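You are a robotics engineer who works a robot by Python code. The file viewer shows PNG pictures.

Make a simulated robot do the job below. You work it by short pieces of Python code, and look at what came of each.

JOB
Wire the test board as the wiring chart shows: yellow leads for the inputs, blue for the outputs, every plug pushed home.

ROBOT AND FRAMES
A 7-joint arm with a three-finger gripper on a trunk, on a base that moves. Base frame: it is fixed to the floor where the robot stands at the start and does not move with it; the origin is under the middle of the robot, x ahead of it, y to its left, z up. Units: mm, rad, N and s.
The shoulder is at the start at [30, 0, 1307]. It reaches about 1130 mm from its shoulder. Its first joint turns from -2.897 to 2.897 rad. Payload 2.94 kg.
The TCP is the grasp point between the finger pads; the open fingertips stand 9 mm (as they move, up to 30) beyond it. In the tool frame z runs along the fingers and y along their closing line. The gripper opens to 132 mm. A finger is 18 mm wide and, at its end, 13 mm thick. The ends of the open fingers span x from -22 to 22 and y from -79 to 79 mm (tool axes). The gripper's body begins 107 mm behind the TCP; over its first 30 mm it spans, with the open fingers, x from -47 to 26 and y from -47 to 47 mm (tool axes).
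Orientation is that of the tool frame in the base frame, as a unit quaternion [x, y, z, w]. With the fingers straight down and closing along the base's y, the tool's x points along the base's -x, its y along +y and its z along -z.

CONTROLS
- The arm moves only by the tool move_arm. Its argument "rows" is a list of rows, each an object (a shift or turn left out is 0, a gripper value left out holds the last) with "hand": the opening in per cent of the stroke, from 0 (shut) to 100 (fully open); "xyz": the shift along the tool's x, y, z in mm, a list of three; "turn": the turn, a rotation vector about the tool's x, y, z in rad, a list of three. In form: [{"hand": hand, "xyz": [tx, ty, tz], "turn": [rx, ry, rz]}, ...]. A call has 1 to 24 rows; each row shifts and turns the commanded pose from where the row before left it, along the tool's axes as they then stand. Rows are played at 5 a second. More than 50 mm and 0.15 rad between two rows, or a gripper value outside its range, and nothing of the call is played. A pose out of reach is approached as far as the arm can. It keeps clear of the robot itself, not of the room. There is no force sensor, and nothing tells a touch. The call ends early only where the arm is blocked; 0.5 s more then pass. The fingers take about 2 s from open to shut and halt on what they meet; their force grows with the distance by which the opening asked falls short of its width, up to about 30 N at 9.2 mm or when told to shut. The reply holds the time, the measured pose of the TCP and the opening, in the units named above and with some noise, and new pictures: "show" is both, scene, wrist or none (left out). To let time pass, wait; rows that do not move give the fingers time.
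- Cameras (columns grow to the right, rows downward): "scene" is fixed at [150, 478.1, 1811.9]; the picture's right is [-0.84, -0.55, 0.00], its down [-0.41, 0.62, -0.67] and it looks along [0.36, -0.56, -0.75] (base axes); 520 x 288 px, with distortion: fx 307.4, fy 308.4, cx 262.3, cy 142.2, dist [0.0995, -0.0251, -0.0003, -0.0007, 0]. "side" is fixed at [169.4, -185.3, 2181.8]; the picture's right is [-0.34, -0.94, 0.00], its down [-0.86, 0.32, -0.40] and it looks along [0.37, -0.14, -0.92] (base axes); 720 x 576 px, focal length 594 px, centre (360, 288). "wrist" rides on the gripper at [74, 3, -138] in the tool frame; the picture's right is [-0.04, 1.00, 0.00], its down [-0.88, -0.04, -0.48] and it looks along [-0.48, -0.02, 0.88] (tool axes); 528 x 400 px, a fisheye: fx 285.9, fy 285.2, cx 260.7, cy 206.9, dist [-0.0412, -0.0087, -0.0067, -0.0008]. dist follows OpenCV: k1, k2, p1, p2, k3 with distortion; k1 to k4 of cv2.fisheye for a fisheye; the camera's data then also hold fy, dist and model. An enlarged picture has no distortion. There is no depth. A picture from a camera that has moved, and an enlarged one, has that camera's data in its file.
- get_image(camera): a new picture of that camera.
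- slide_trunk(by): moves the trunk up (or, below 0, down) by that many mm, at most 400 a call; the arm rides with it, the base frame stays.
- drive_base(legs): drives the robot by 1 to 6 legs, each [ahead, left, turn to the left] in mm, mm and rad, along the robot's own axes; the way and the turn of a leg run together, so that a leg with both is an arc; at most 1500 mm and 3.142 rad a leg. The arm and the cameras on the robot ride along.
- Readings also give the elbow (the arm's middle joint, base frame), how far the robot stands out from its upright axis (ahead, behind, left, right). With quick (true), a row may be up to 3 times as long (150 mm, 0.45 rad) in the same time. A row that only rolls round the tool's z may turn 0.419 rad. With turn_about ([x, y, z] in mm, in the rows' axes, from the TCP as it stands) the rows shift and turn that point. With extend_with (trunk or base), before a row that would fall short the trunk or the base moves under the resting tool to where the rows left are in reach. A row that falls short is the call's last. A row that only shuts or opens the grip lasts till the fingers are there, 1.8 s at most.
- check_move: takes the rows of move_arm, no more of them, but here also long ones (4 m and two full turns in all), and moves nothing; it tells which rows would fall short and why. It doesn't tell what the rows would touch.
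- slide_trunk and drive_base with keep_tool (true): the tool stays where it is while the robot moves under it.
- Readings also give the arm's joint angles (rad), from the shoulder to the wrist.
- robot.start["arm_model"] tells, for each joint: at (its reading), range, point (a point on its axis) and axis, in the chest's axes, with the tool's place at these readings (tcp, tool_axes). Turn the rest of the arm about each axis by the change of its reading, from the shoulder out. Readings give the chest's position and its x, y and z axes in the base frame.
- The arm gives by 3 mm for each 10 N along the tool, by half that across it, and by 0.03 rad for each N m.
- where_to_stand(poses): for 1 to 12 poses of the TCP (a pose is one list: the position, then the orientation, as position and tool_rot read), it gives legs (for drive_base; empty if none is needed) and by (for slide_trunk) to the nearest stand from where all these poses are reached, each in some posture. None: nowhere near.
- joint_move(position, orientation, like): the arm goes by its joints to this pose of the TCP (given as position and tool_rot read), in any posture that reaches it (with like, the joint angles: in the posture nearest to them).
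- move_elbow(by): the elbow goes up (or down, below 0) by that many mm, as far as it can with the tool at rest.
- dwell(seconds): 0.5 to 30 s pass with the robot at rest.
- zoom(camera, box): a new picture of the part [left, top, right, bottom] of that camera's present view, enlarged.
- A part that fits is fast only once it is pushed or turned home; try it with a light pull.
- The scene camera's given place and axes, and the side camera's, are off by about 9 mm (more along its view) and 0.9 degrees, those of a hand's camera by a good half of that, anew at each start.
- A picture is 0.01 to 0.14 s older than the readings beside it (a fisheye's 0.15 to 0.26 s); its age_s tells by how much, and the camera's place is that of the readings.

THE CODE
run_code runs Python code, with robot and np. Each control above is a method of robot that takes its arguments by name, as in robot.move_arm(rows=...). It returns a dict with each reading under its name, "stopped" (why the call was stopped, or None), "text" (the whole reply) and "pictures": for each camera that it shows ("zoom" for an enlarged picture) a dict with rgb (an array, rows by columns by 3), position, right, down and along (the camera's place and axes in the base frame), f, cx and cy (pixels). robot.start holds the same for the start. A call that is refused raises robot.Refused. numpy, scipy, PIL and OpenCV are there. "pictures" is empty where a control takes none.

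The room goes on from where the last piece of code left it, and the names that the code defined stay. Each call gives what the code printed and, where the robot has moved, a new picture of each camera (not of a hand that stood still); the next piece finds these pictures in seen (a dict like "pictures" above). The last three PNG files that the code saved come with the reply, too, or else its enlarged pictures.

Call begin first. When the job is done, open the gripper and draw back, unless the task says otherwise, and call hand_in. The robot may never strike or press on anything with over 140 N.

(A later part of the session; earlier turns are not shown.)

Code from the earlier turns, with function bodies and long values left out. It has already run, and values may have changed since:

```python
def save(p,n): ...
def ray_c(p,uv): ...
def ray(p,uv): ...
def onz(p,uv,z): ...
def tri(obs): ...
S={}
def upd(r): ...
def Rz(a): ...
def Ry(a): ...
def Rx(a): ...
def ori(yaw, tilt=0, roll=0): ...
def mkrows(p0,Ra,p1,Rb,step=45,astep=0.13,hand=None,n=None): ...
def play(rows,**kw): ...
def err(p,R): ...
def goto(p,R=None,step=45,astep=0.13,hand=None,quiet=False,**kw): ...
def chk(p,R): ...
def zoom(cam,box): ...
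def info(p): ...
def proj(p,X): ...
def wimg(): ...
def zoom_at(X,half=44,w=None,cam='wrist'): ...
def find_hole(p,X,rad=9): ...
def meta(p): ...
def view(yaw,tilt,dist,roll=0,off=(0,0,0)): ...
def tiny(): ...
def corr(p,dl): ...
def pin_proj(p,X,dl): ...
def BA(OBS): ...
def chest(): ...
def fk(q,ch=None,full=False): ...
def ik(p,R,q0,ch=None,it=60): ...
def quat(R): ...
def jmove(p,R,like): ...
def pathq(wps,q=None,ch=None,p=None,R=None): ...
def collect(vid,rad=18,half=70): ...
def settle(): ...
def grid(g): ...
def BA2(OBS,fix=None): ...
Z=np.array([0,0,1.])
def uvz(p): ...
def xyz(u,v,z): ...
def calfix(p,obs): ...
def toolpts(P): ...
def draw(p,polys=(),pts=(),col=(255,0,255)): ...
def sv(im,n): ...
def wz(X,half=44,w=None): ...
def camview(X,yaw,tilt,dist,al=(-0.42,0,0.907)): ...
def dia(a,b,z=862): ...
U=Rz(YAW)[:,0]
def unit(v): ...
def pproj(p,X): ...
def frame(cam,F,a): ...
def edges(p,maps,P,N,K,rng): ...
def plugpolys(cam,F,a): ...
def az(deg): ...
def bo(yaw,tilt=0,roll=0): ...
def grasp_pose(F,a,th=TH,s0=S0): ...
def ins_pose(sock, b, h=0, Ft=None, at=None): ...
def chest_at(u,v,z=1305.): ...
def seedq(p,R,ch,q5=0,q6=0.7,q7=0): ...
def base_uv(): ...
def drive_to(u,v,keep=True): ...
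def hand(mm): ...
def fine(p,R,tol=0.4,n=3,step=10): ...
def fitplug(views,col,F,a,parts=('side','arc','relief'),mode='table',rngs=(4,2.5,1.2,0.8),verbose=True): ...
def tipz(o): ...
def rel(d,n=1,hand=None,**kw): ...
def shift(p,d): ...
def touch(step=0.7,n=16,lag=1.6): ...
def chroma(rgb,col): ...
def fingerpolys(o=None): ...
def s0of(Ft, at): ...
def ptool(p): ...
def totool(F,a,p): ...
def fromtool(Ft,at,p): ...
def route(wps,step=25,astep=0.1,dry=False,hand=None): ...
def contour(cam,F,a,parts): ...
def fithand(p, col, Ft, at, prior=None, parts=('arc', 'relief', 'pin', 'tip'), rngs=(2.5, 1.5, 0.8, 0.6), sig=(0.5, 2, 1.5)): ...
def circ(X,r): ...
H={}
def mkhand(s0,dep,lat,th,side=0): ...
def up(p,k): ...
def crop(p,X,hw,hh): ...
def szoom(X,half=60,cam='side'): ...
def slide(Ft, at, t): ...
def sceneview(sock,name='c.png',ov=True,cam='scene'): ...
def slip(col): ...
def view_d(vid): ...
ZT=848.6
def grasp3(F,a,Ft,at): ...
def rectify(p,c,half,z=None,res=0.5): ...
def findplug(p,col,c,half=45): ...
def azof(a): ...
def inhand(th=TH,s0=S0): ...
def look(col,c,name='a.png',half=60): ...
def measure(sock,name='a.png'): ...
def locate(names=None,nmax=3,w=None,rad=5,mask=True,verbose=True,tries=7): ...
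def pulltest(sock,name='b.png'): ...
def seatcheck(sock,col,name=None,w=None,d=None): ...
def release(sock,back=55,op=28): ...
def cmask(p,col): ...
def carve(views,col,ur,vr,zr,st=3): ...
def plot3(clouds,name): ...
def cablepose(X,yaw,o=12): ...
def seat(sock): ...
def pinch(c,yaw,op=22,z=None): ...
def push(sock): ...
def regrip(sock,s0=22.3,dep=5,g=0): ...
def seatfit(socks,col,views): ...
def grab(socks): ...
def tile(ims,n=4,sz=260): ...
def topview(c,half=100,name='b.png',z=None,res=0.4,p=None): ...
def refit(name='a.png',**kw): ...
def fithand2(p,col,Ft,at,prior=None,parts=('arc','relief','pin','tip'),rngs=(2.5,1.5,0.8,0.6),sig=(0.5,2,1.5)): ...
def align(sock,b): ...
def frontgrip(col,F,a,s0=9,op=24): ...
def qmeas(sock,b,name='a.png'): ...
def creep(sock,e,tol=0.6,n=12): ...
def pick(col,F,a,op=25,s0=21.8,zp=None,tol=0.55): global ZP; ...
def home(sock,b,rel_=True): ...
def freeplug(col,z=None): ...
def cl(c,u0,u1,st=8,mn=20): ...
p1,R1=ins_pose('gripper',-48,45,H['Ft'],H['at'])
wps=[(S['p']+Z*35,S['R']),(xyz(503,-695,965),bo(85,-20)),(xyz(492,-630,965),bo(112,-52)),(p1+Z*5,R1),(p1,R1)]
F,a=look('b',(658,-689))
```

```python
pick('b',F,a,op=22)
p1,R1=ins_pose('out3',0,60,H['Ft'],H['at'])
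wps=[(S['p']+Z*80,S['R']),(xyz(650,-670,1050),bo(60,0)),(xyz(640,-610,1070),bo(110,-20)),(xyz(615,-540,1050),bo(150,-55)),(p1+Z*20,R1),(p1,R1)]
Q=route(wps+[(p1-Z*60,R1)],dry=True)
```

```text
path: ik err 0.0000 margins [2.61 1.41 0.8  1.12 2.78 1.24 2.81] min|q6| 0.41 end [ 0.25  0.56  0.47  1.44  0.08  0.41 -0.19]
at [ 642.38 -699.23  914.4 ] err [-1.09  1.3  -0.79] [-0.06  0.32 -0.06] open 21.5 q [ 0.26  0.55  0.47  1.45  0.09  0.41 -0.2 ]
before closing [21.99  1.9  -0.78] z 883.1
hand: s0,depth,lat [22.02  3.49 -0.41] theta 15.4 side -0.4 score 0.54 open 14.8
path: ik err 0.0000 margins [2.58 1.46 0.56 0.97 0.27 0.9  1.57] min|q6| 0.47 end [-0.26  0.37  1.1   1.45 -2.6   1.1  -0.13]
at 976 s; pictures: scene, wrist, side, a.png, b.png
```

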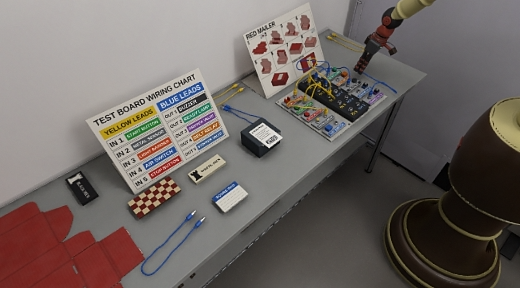

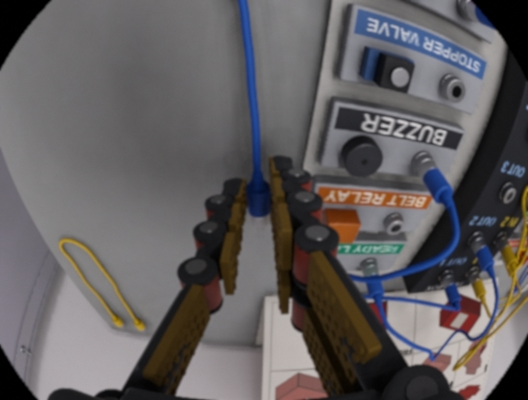

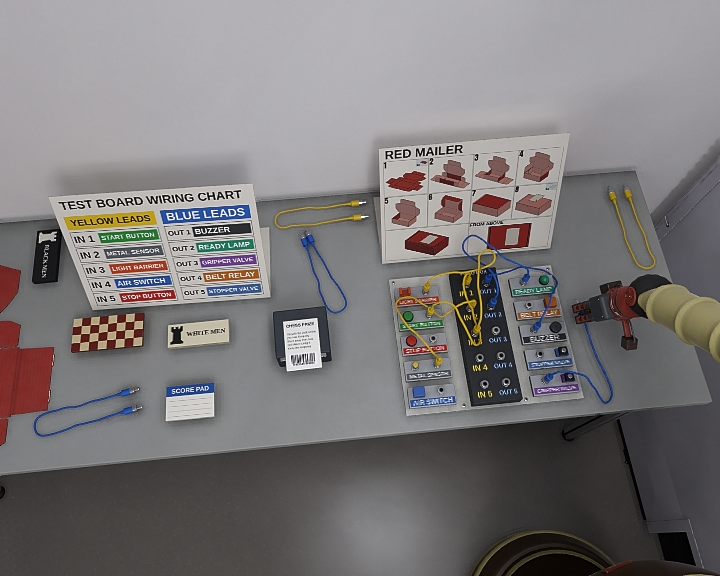

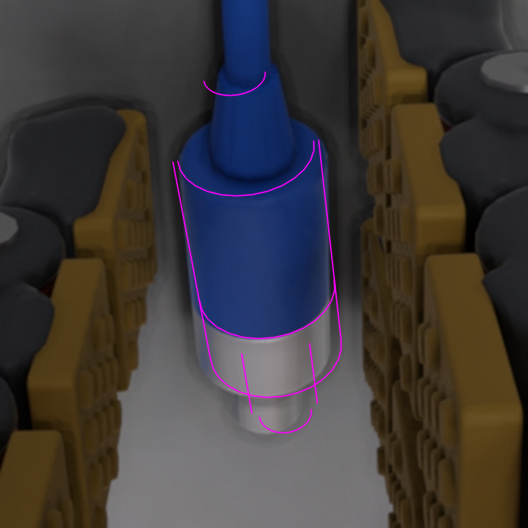

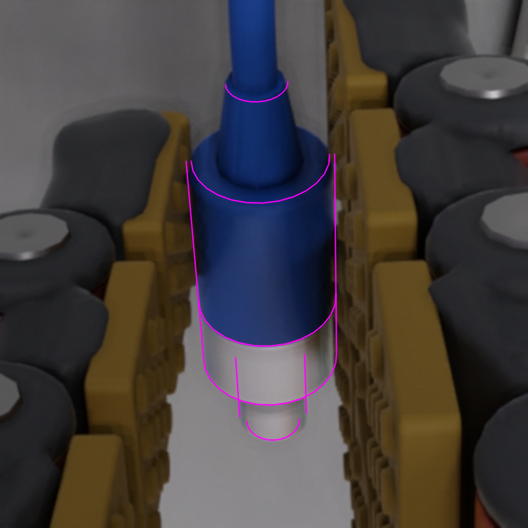

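```python
p1,R1=ins_pose('out3',-4,60,H['Ft'],H['at'])
wps=[(S['p']+Z*80,S['R']),(xyz(650,-670,1050),bo(60,0)),(xyz(640,-610,1070),bo(110,-20)),(xyz(615,-540,1050),bo(150,-55)),(p1+Z*20,R1),(p1,R1)]
route(wps,step=20); settle(); refit('a.png')
save(szoom(xyz(620,-560,930),60,cam='scene'),'b.png'); save(szoom(xyz(620,-560,930),120,cam='side'),'c.png')
```

```text
path: ik err 0.0000 margins [2.56 1.46 0.64 0.98 0.41 0.96 1.57] min|q6| 0.47 end [-0.29  0.26  1.02  1.54 -2.45  1.05 -0.21]
at [ 597.85 -487.08  985.2 ] err [-0.47  0.11  2.2 ] [0.05 0.17 0.07] open 14.4 q [-0.29  0.29  1.01  1.54 -2.46  1.07 -0.19]
hand: s0,depth,lat [21.82  3.5  -0.44] theta 14.8 side -1.7 score 0.63 open 14.4
at 987 s; pictures: scene, wrist, side, a.png, b.png, c.png
```

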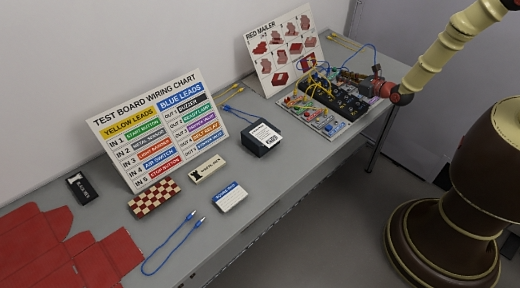

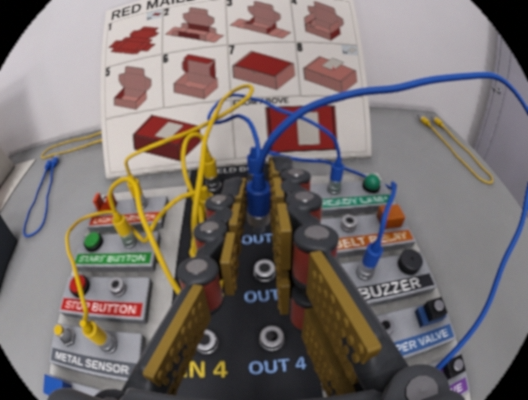

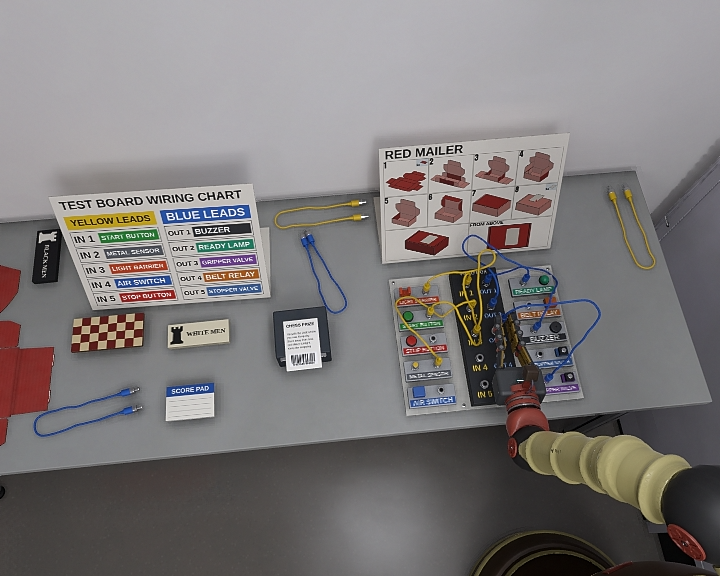

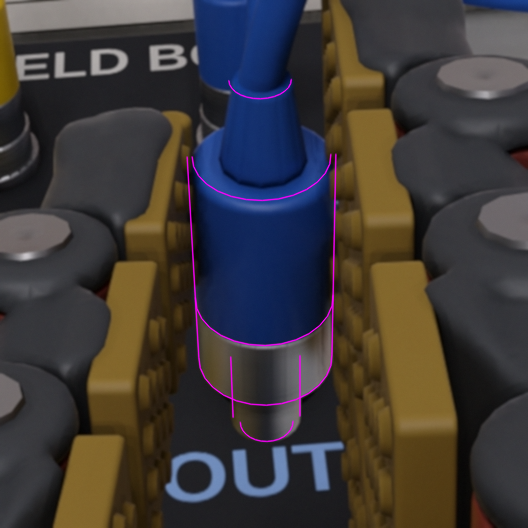

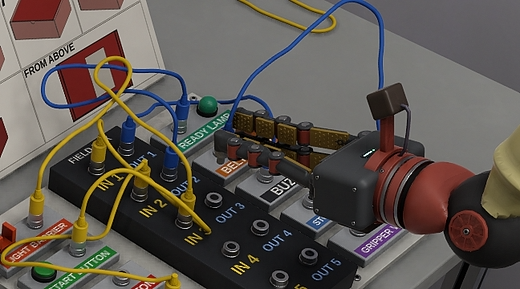

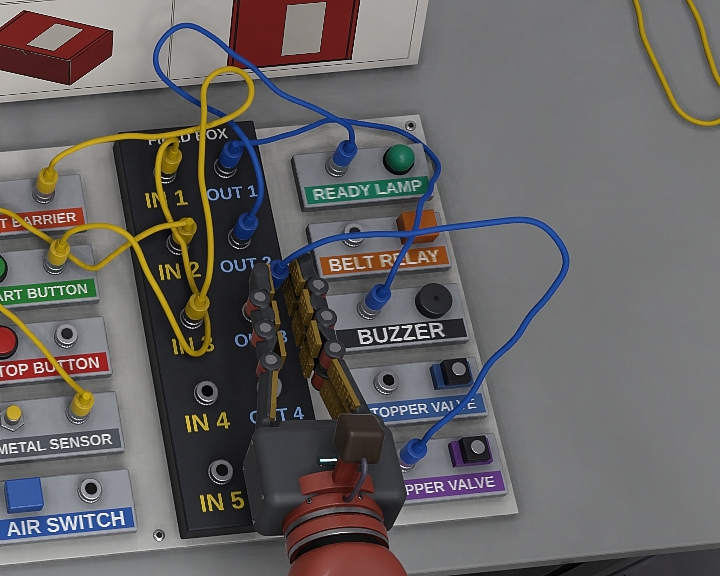

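```python
e=align('out3',-4)
if H['ok']: print(home('out3',-4))
save(szoom(xyz(620,-560,930),60,cam='scene'),'b.png')
```

```text
tip-socket [-0.45  2.7   9.49] axis [ 0.  0. -1.] corr [-0.49  0.2  -1.53] ['out3', 'stopper', 'stop', 0.37] slip 0.05 open 14.4
  tip-socket [-0.06  0.88  2.97] axis [ 0.  0. -1.] corr [-0.53  0.39 -1.2 ] ['stopper', 'stop', 'belt', 0.14] slip 0.05 open 14.4
  tip-socket [ 0.06 -0.14  1.19] axis [ 0.  0. -1.] corr [-1.9  -0.06 -0.68] ['stopper', 'stop', 'belt', 0.07] slip 0.05 open 14.4
centred
cmd -3.5 depth -2.58 fwd -0.36 side -0.32 tilt 0.10 slip 0.03 open 14.4 ['stopper', 'stop', 'belt', 0.04]
cmd -11.0 depth -5.67 fwd 0.92 side -0.24 tilt 0.43 slip 0.20 open 14.4 ['stopper', 'stop', 'belt', 0.15]
cmd -16.0 depth -9.92 fwd 0.79 side -0.24 tilt 0.59 slip 0.16 open 14.4 ['stopper', 'stop', 'belt', 0.09]
cmd -18.2 depth -9.95 fwd 0.84 side -0.21 tilt 0.73 slip 0.17 open 14.4 ['stopper', 'stop', 'belt', 0.12]
cmd -20.4 depth -10.04 fwd 0.86 side 0.00 tilt 1.24 slip 0.13 open 14.4 ['stopper', 'stop', 'belt', 0.04]
out3 collar gap -0.18 ['out4', 'air', 'stopper', 0.13]
True
at 1003 s; pictures: scene, wrist, side, a.png, c.png, b.png
```

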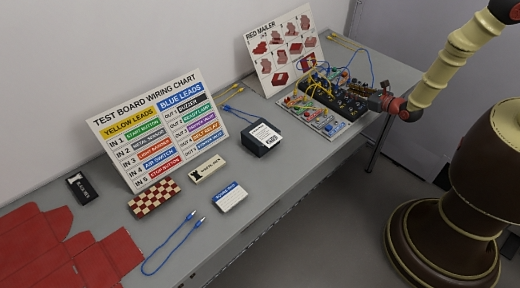

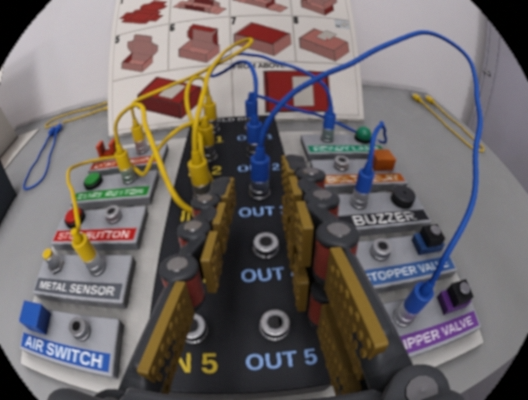

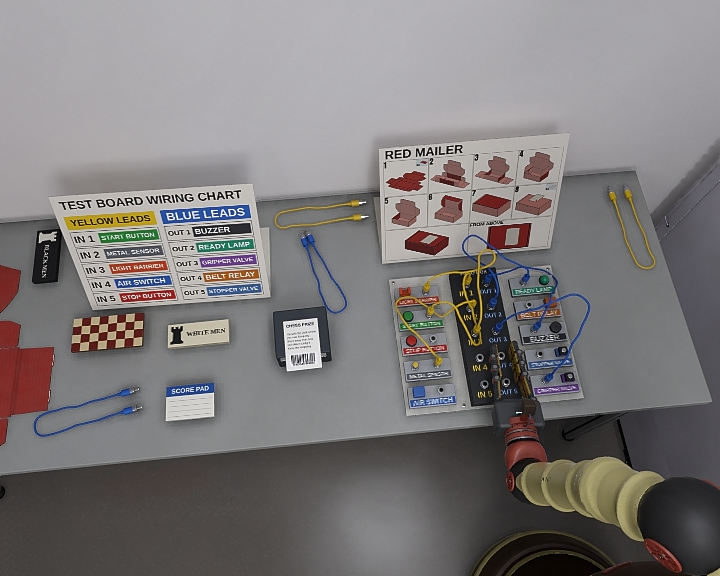

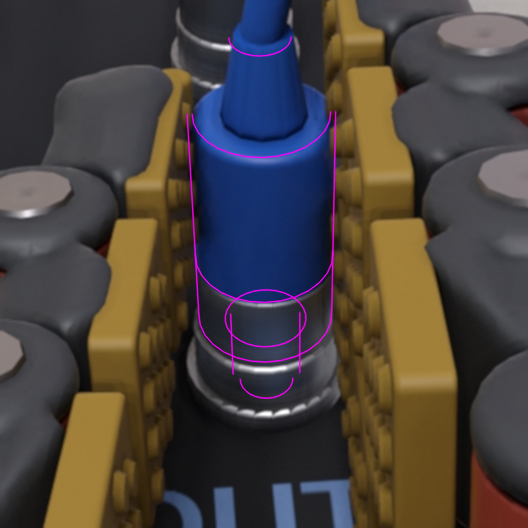

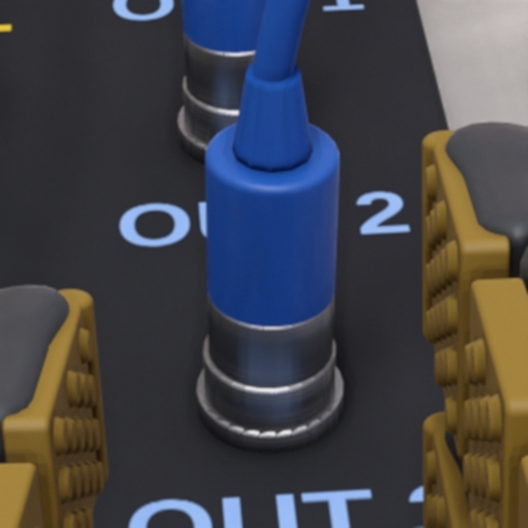

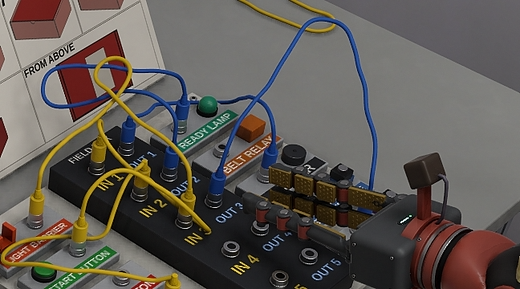

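```python
route([(S['p']+Z*60-U*40,S['R']),(xyz(490,-490,1170),bo(165,-60)),(xyz(560,-620,1190),bo(110,-20)),(xyz(680,-780,1180),bo(40,0))])
drive_to(95,-760); settle()
route([(xyz(900,-870,1080),bo(0,0)),(xyz(950,-870,985),bo(0,8))],hand=hand(25)); settle()
topview((930,-880),110,'b.png')
F,a=look('y',(967,-867)); print(uvz(F),azof(a))
```

```text
path: ik err 0.0001 margins [2.41 1.36 0.54 0.62 0.47 0.68 1.53] min|q6| 0.77 end [ 0.36  0.68  0.08  1.05  0.    1.33 -0.81]
at [ 680.64 -779.2  1180.  ] err [-0.64 -0.8   0.  ] [0.11 0.03 0.05] open 28.5 q [ 0.35  0.65  0.11  1.06 -0.    1.31 -0.81]
base [  92.85 -762.18] tool [ 677.93 -775.44 1179.3 ] [ 0.29  0.16  0.28  1.63 -0.    1.07 -0.74]
path: ik err 0.0001 margins [2.46 1.09 0.57 0.82 2.84 0.75 2.33] min|q6| 1.01 end [ 0.4   0.97  0.16  0.86  0.03  1.01 -0.16]
at [ 948.32 -872.36  986.  ] err [ 1.68  2.36 -1.  ] [-0.08 -0.02  0.09] open 25.4 q [ 0.4   0.94  0.18  0.89  0.03  0.99 -0.16]
fit [ 983.98 -866.8   856.  ] az 3.1 el 0.0 n 44 med res 0.05
[ 983.98 -866.8   856.  ] 3.145551784698398
at 1021 s; pictures: scene, wrist, side, b.png, a.png
```

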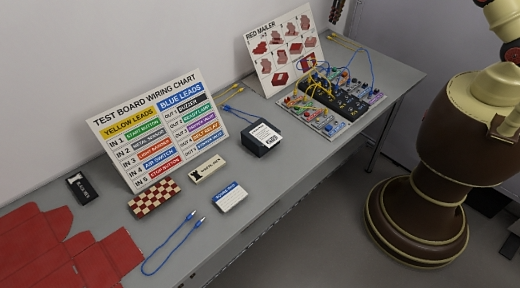

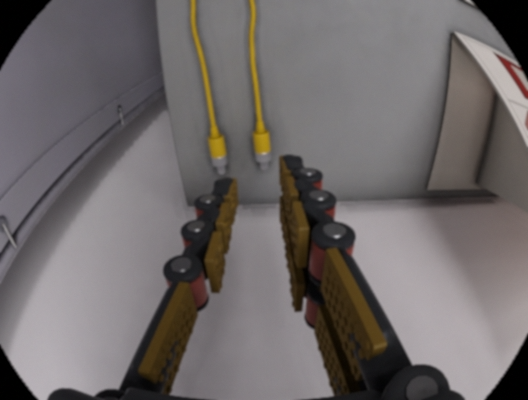

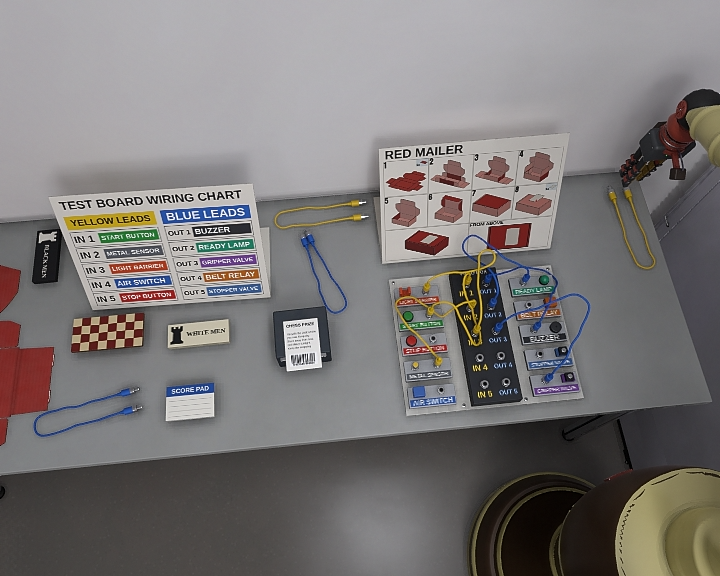

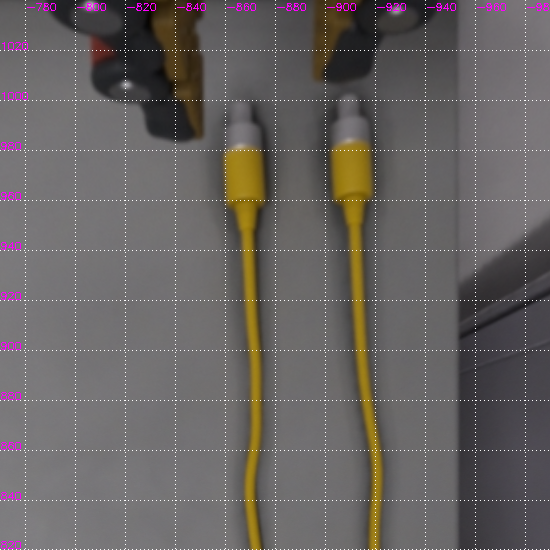

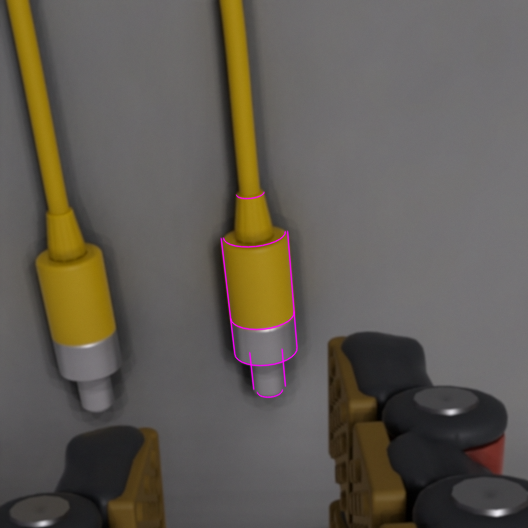

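```python
pick('y',F,a)
wps=[(xyz(920,-855,1020),bo(3,10)),(xyz(850,-830,1200),bo(0,0)),(xyz(780,-820,1370),bo(0,-10))]
route(wps,step=20); settle(); refit('b.png'); save(szoom(xyz(780,-820,1050),110,cam='scene'),'a.png')
```

```text
path: ik err 0.0000 margins [2.45 1.12 0.68 0.89 2.78 1.15 2.73] min|q6| 0.71 end [ 0.41  0.93  0.28  0.96  0.09  0.71 -0.27]
at [ 953.21 -869.68  914.5 ] err [ 0.15 -0.31 -0.89] [ 0.17 -0.01 -0.02] open 25.4 q [ 0.41  0.92  0.29  0.97  0.08  0.7  -0.27]
before closing [21.84  1.91  0.33] z 883.4
hand: s0,depth,lat [21.68  3.5  -0.34] theta 14.6 side 0.1 score 0.60 open 14.6
path: ik err 0.0000 margins [2.46 1.19 0.41 0.78 2.78 0.12 2.73] min|q6| 0.78 end [ 0.35  0.66 -0.05  0.82 -0.02  1.88 -0.1 ]
at [ 778.54 -815.62 1368.1 ] err [ 1.46 -4.38  1.9 ] [ 0.32  0.02 -0.03] open 14.6 q [ 0.34  0.63 -0.03  0.84 -0.02  1.87 -0.1 ]
hand: s0,depth,lat [21.75  3.49 -0.19] theta 15.5 side 1.9 score 1.42 open 14.6
at 1041 s; pictures: scene, wrist, side, b.png, a.png
```

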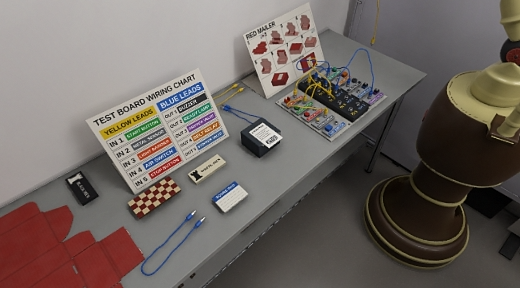

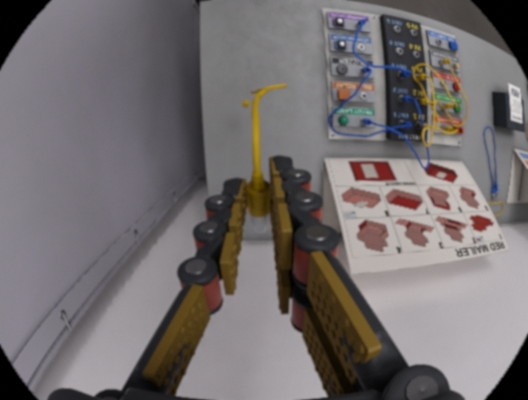

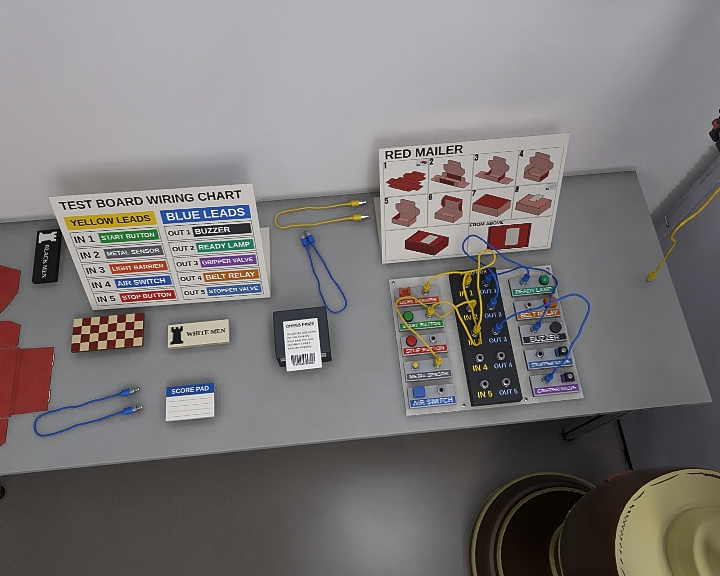

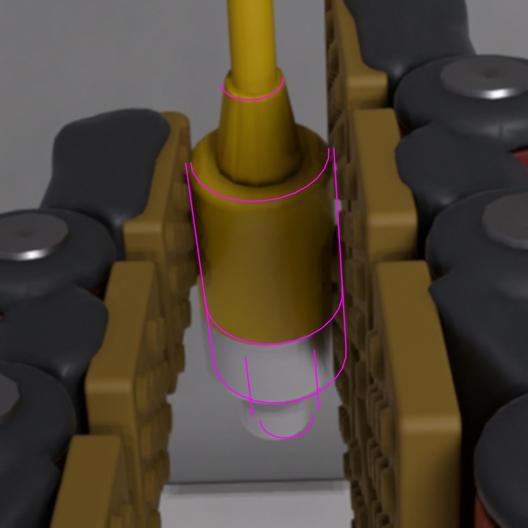

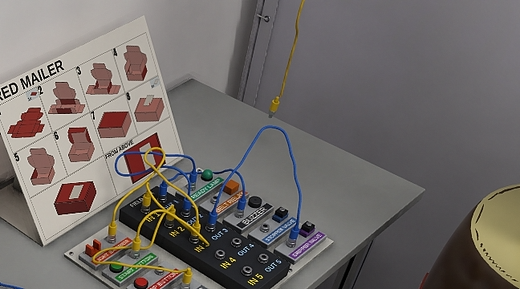

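```python
H['Ft'],H['at']=mkhand(21.68,3.5,-0.34,14.6,0.1)
upd(robot.slide_trunk(by=170)); print(uvz(S['p']))
drive_to(-70,-140,keep=False); settle()
p1,R1=ins_pose('air',35,45,H['Ft'],H['at'])
wps=[(xyz(620,-190,1480),bo(-50,-15)),(xyz(630,-195,1450),bo(-105,-40)),(xyz(650,-200,1400),R1)]
Q=route(wps,dry=True); print(S['r']['chest position'])
```

```text
[ 779.59 -816.49 1537.7 ]
base [ -71.5 -144. ] tool [ 614.02 -196.36 1539.  ] [ 0.34  0.63 -0.03  0.84 -0.02  1.87 -0.1 ]
path: ik err 0.0000 margins [2.18 1.41 0.42 0.79 1.06 0.13 1.68] min|q6| 1.02 end [0.67 0.16 0.5  1.72 1.8  1.02 0.76]
[-98.9, -125.9, 1367.8]
at 1052 s; pictures: scene, wrist, side
```

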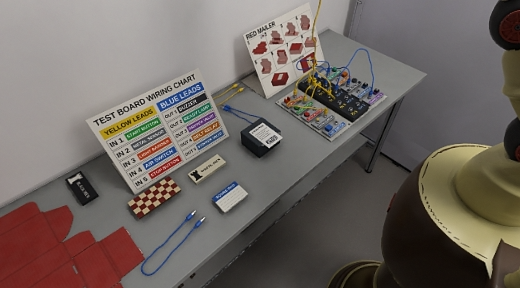

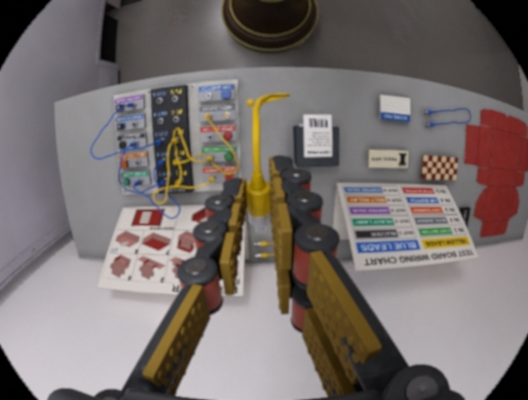

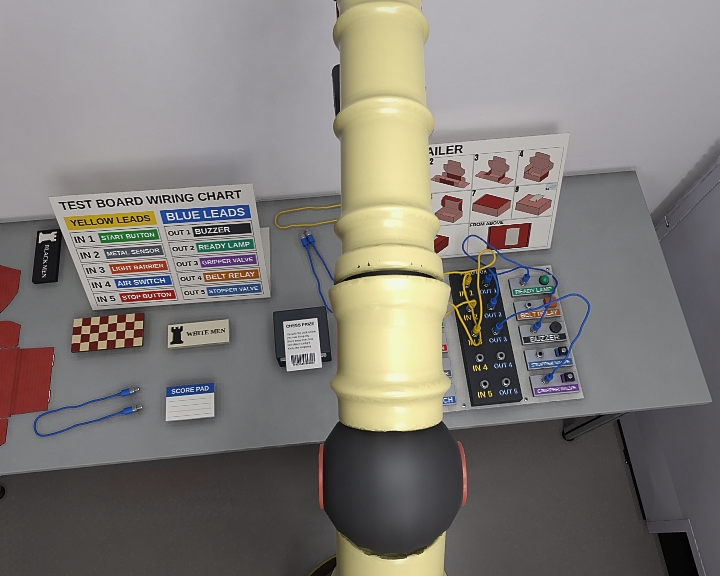

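```python
wps=[(xyz(630,-190,1520),bo(-50,-15)),(xyz(660,-200,1510),bo(-105,-40)),(xyz(690,-215,1500),R1)]
route(wps,astep=0.08); upd(robot.slide_trunk(by=-170)); upd(robot.dwell(seconds=1.5)); print(uvz(S['p'])); va,vb=freeplug('y')
```

```text
path: ik err 0.0000 margins [2.18 1.35 0.41 0.73 1.21 0.09 1.56] min|q6| 0.98 end [0.67 0.19 0.36 1.6  1.65 0.98 1.05]
at [ 688.5  -214.36 1499.1 ] err [ 1.5  -0.64  0.9 ] [-0.19  0.05  0.07] open 14.6 q [0.67 0.17 0.38 1.59 1.65 0.98 1.04]
[ 689.03 -213.61 1329.7 ]
at 1069 s; pictures: scene, wrist, side, a.png, b.png
```

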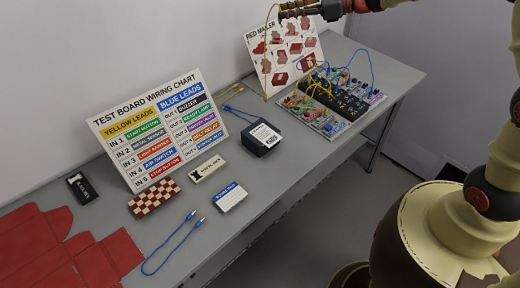

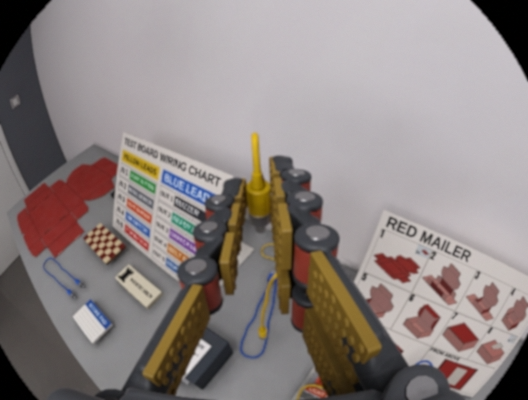

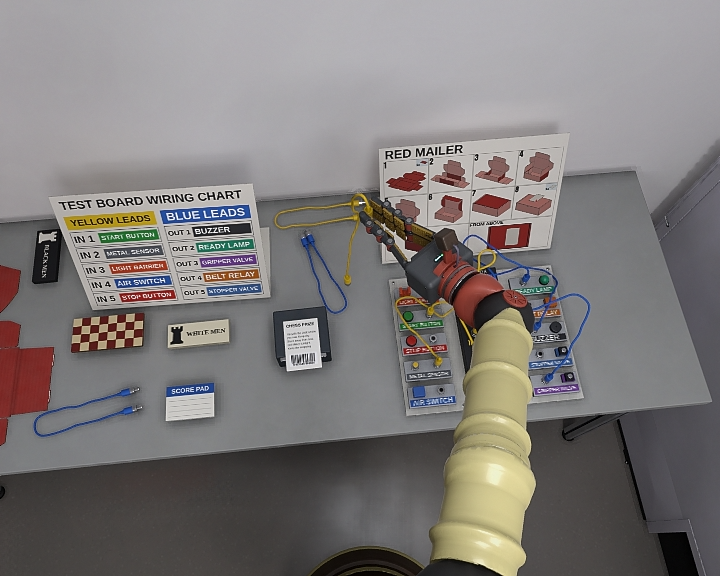

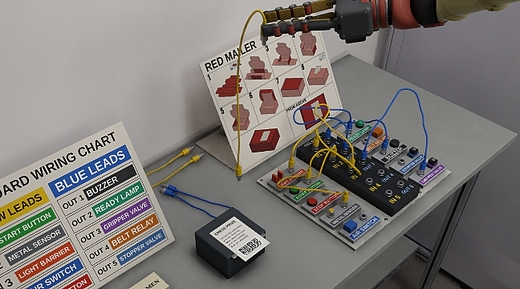

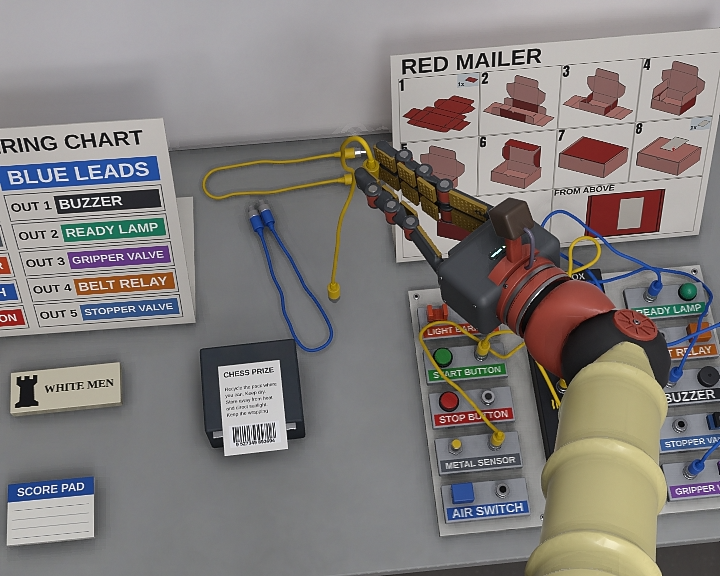

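```python
X,r_=tri([(va,(239,170)),(vb,(334,291))]); off=X-S['p']; print(uvz(X),r_,uvz(off))
p1,R1=ins_pose('air',35,50,H['Ft'],H['at'])
land=xyz(775,-212,ZT+22)-off; print(uvz(land),uvz(p1))
route([(land+Z*50,R1)],step=15); upd(robot.dwell(seconds=1.0))
L=uvz(land); P1=uvz(p1)
mid=lambda f,z:xyz(L[0]+(P1[0]-L[0])*f,L[1]+(P1[1]-L[1])*f,z)
route([(land,R1),(mid(0.3,L[2]-45),R1),(mid(0.65,L[2]-120),R1)],step=12); settle()
save(szoom(xyz(650,-260,900),150,cam='side'),'a.png')
route([(mid(0.92,1020),R1),(p1,R1)],step=12); settle(); refit('c.png')
save(szoom(xyz(650,-260,900),150,cam='side'),'b.png')
```

```text
[ 743.23 -163.31  980.05] [0.43408022963819215, 0.4340802296380669] [  54.2    50.3  -349.65]
[ 720.8  -262.3  1220.25] [ 481.18 -361.93  958.67]
path: ik err 0.0000 margins [2.15 1.72 0.85 1.04 1.21 0.99 1.99] min|q6| 1.00 end [0.72 0.34 0.4  1.46 1.65 1.02 0.98]
at [ 721.02 -263.49 1271.6 ] err [-0.23  1.19 -1.35] [-0.19  0.05  0.07] open 14.6 q [0.72 0.33 0.41 1.47 1.66 1.02 0.98]
path: ik err 0.0000 margins [1.9  1.68 0.91 0.9  1.15 0.78 2.13] min|q6| 1.03 end [0.96 0.33 0.64 1.66 1.66 1.23 0.53]
at [ 564.73 -329.49 1098.9 ] err [0.31 2.43 1.35] [ 0.17 -0.14  0.02] open 14.6 q [0.96 0.32 0.64 1.66 1.66 1.23 0.53]
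path: ik err 0.0000 margins [1.73 1.53 0.89 0.9  1.22 0.7  2.53] min|q6| 1.25 end [1.13 0.53 0.77 1.59 1.59 1.3  0.27]
at [ 481.16 -362.47  958.7 ] err [ 0.01  0.54 -0.03] [ 0.17 -0.14  0.02] open 14.6 q [1.13 0.52 0.78 1.59 1.59 1.3  0.26]
hand: s0,depth,lat [21.54  3.5  -0.3 ] theta 15.1 side 0.3 score 0.76 open 14.6
at 1084 s; pictures: scene, wrist, side, a.png, c.png, b.png
```

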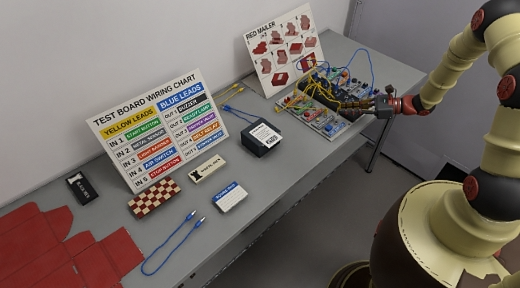

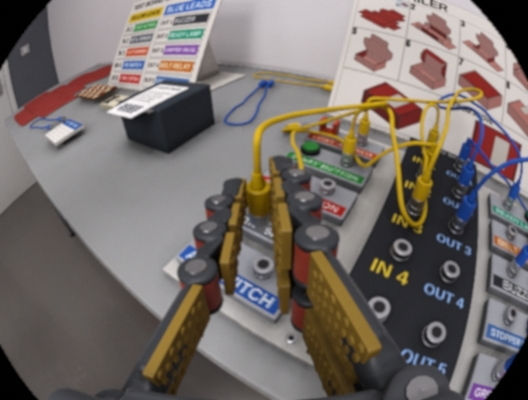

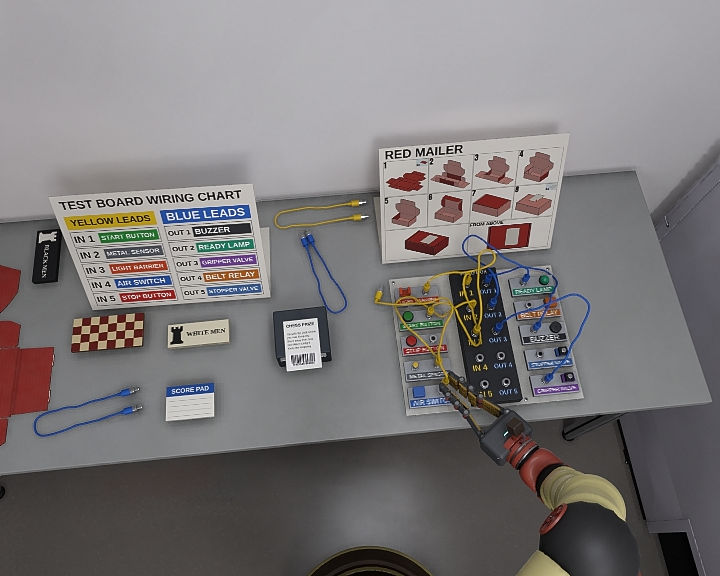

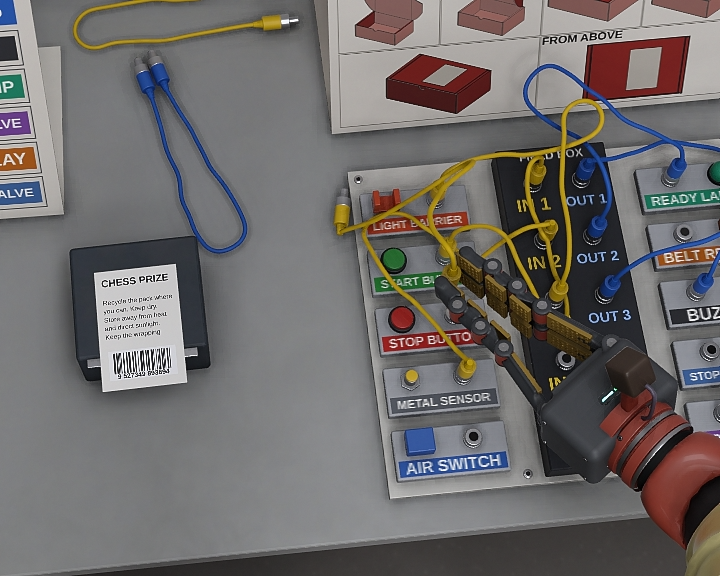

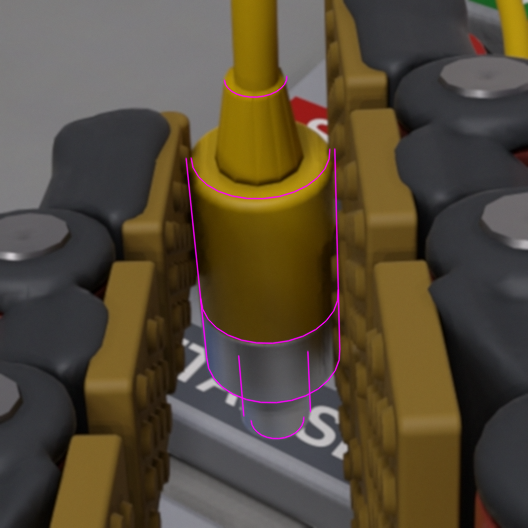

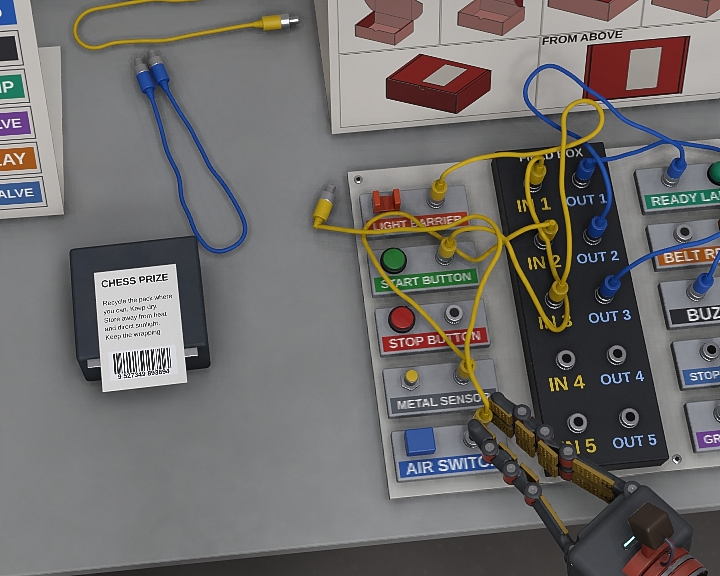

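```python
e=align('air',35)
if H['ok']: print(home('air',35))
save(szoom(xyz(650,-260,900),150,cam='side'),'b.png')
```

```text
tip-socket [0.07 0.61 9.76] axis [ 0.01 -0.   -1.  ] corr [-1.66 -0.66 -0.78] ['in5', 'air', 'out5', 0.11] slip 0.06 open 14.6
  tip-socket [0.36 0.92 2.  ] axis [ 0.01 -0.   -1.  ] corr [-2.17 -0.71 -0.92] ['in5', 'out5', 'stop', 0.09] slip 0.06 open 14.6
  tip-socket [ 0.2  -0.01  1.13] axis [ 0.01 -0.   -1.  ] corr [-0.46  0.97 -0.58] ['in5', 'out5', 'stop', 0.18] slip 0.06 open 14.6
centred
cmd -3.5 depth -2.69 fwd 0.48 side -0.23 tilt 0.41 slip 0.14 open 14.6 ['in5', 'out5', 'stop', 0.18]
cmd -11.0 depth -6.96 fwd 0.40 side -0.53 tilt 0.92 slip 0.10 open 14.6 ['in5', 'out5', 'stop', 0.06]
cmd -16.0 depth -11.03 fwd 0.28 side -0.44 tilt 0.77 slip 0.08 open 14.6 ['in5', 'out5', 'stop', 0.06]
air collar gap -0.30 ['in5', 'out5', 'stop', 0.07]
True
at 1096 s; pictures: scene, wrist, side, a.png, c.png, b.png
```

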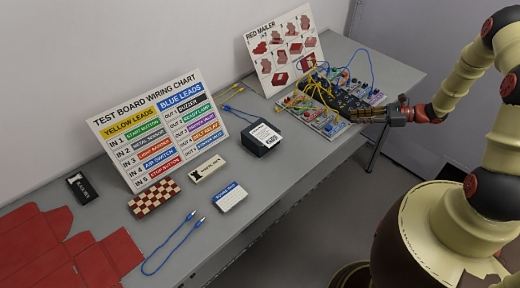

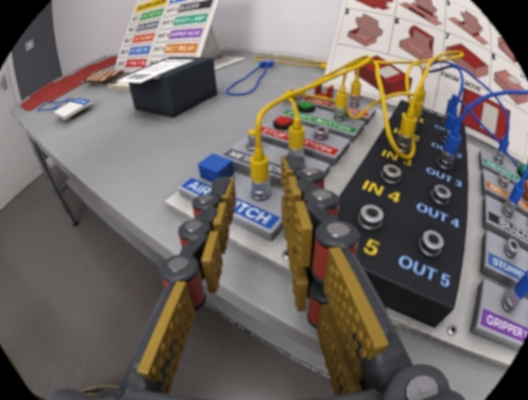

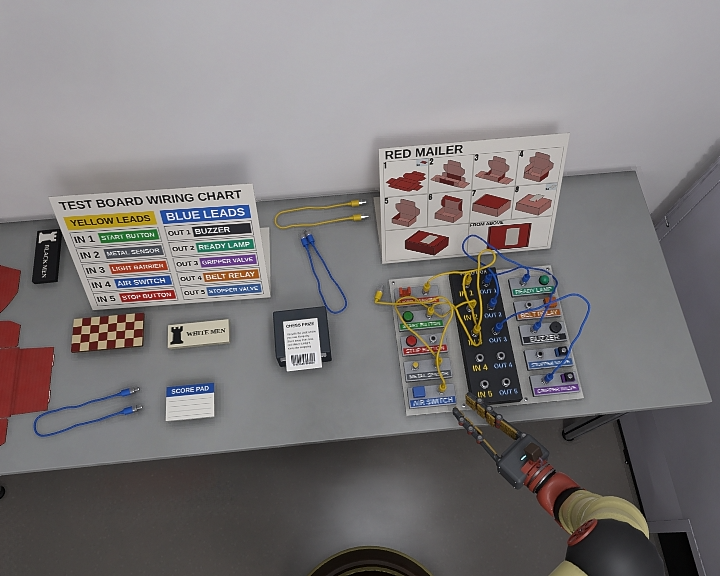

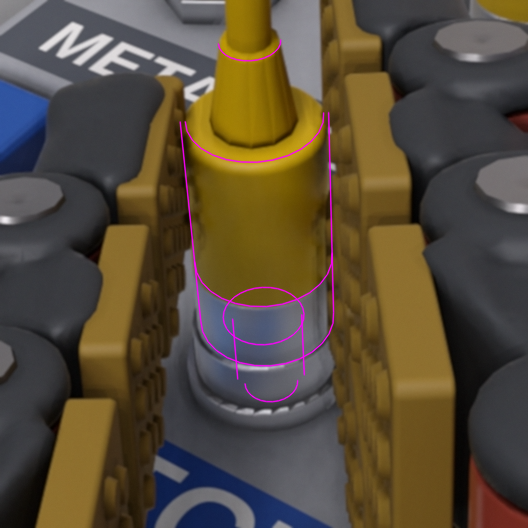

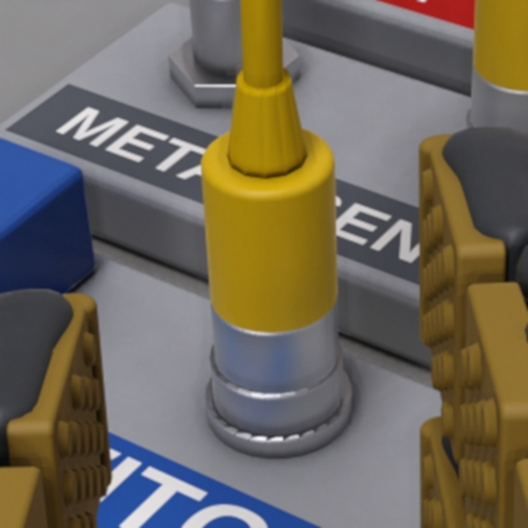

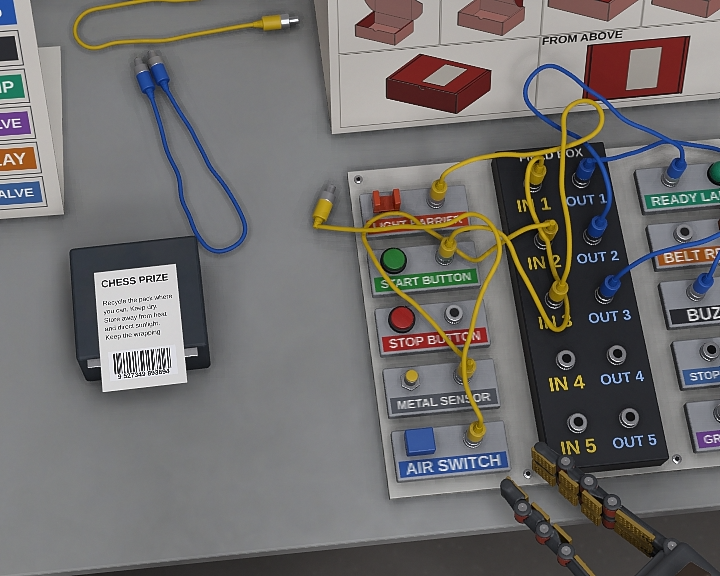

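```python
route([(S['p']+Z*110,S['R']),(xyz(540,-300,1110),bo(-100,-40)),(xyz(680,-250,1100),bo(-50,-5)),(xyz(775,-245,1010),bo(-30,0))],hand=hand(30)); settle()
topview((745,-260),80,'b.png',res=0.3)
F,a=look('y',(762,-237)); print(uvz(F),azof(a))
save(szoom(xyz(700,-320,900),45,cam='scene'),'c.png')
```

```text
path: ik err 0.0000 margins [1.62 1.01 0.6  0.64 1.39 0.67 2.1 ] min|q6| 1.23 end [ 0.38  1.05  0.15  0.67 -0.    1.28  0.4 ]
at [ 776.62 -245.52 1007.4 ] err [-1.62  0.52  2.6 ] [ 0.08 -0.4  -0.24] open 29.9 q [ 0.39  1.03  0.15  0.69 -0.    1.27  0.39]
fit [ 765.77 -244.94  856.  ] az -26.5 el 0.0 n 40 med res 0.04
[ 765.77 -244.94  856.  ] -26.53004107362426
at 1104 s; pictures: scene, wrist, side, b.png, a.png, c.png
```

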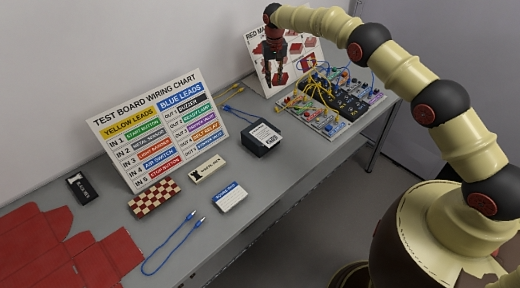

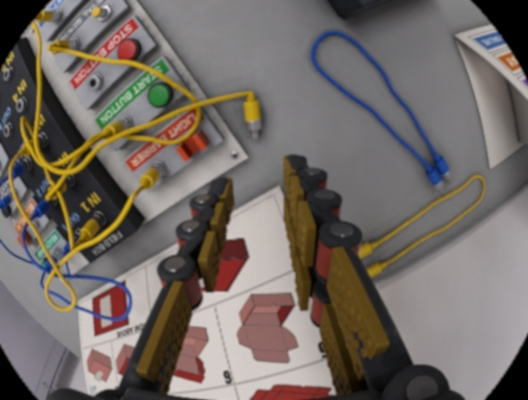

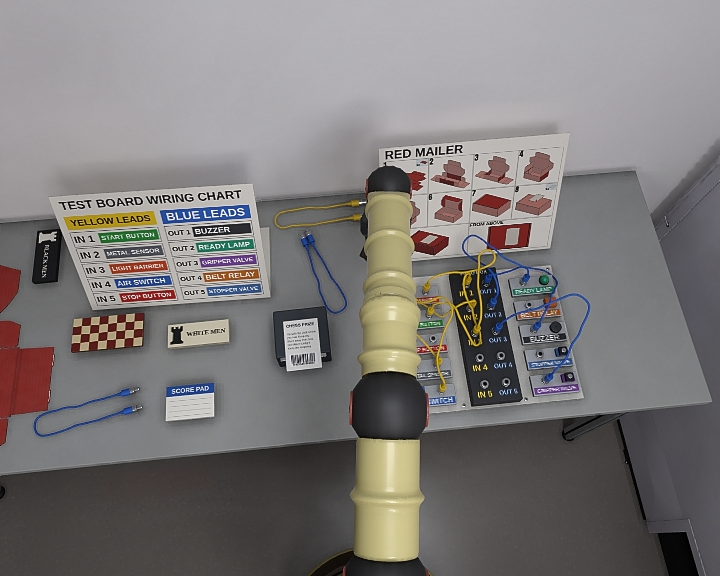

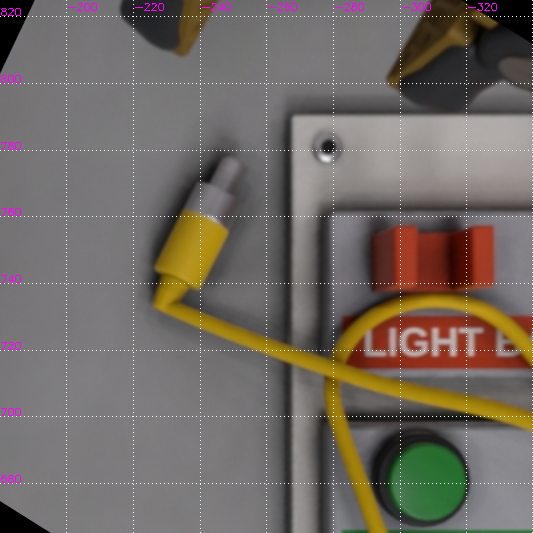

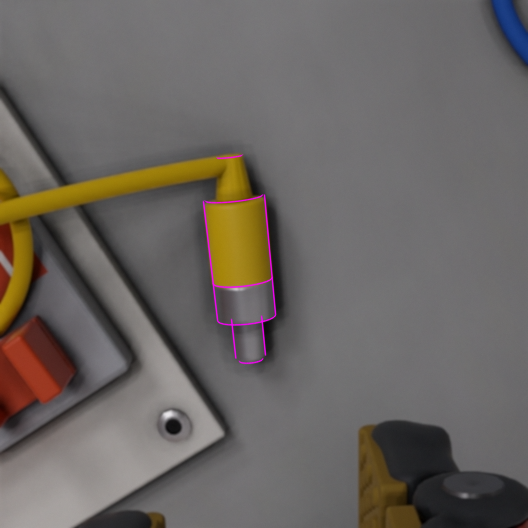

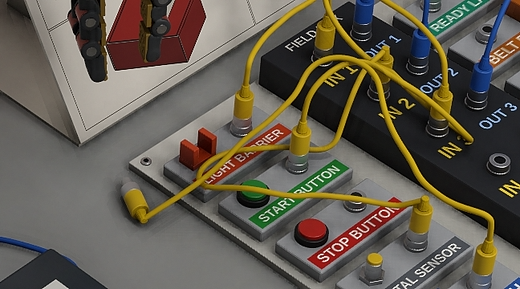

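```python
pick('y',F,a,op=23)
p1,R1=ins_pose('in4',4,60,H['Ft'],H['at'])
wps=[(S['p']+Z*80,S['R']),(xyz(680,-250,1090),bo(-60,0)),(xyz(590,-310,1130),bo(-110,-25)),(xyz(540,-400,1090),bo(-150,-58)),(p1+Z*25,R1),(p1,R1)]
Q=route(wps+[(p1-Z*60,R1)],dry=True)
```

```text
path: ik err 0.0000 margins [2.49 1.16 0.73 0.81 2.7  0.97 2.51] min|q6| 0.63 end [ 0.35  0.74  0.46  1.07 -0.16  0.63  0.49]
at [ 737.48 -231.48  915.8 ] err [ 0.11 -1.07 -2.19] [-0.07 -0.01  0.14] open 23.1 q [ 0.34  0.73  0.46  1.08 -0.16  0.63  0.5 ]
before closing [22.13  1.9  -1.34] z 884.3
hand: s0,depth,lat [22.05  3.5  -0.5 ] theta 14.9 side -1.2 score 0.71 open 14.7
path: ik err 0.0000 margins [1.81 1.37 0.61 0.96 0.64 0.83 1.74] min|q6| 0.67 end [1.04 0.42 1.05 1.44 2.23 1.17 0.17]
at 1112 s; pictures: scene, wrist, side, a.png, b.png
```

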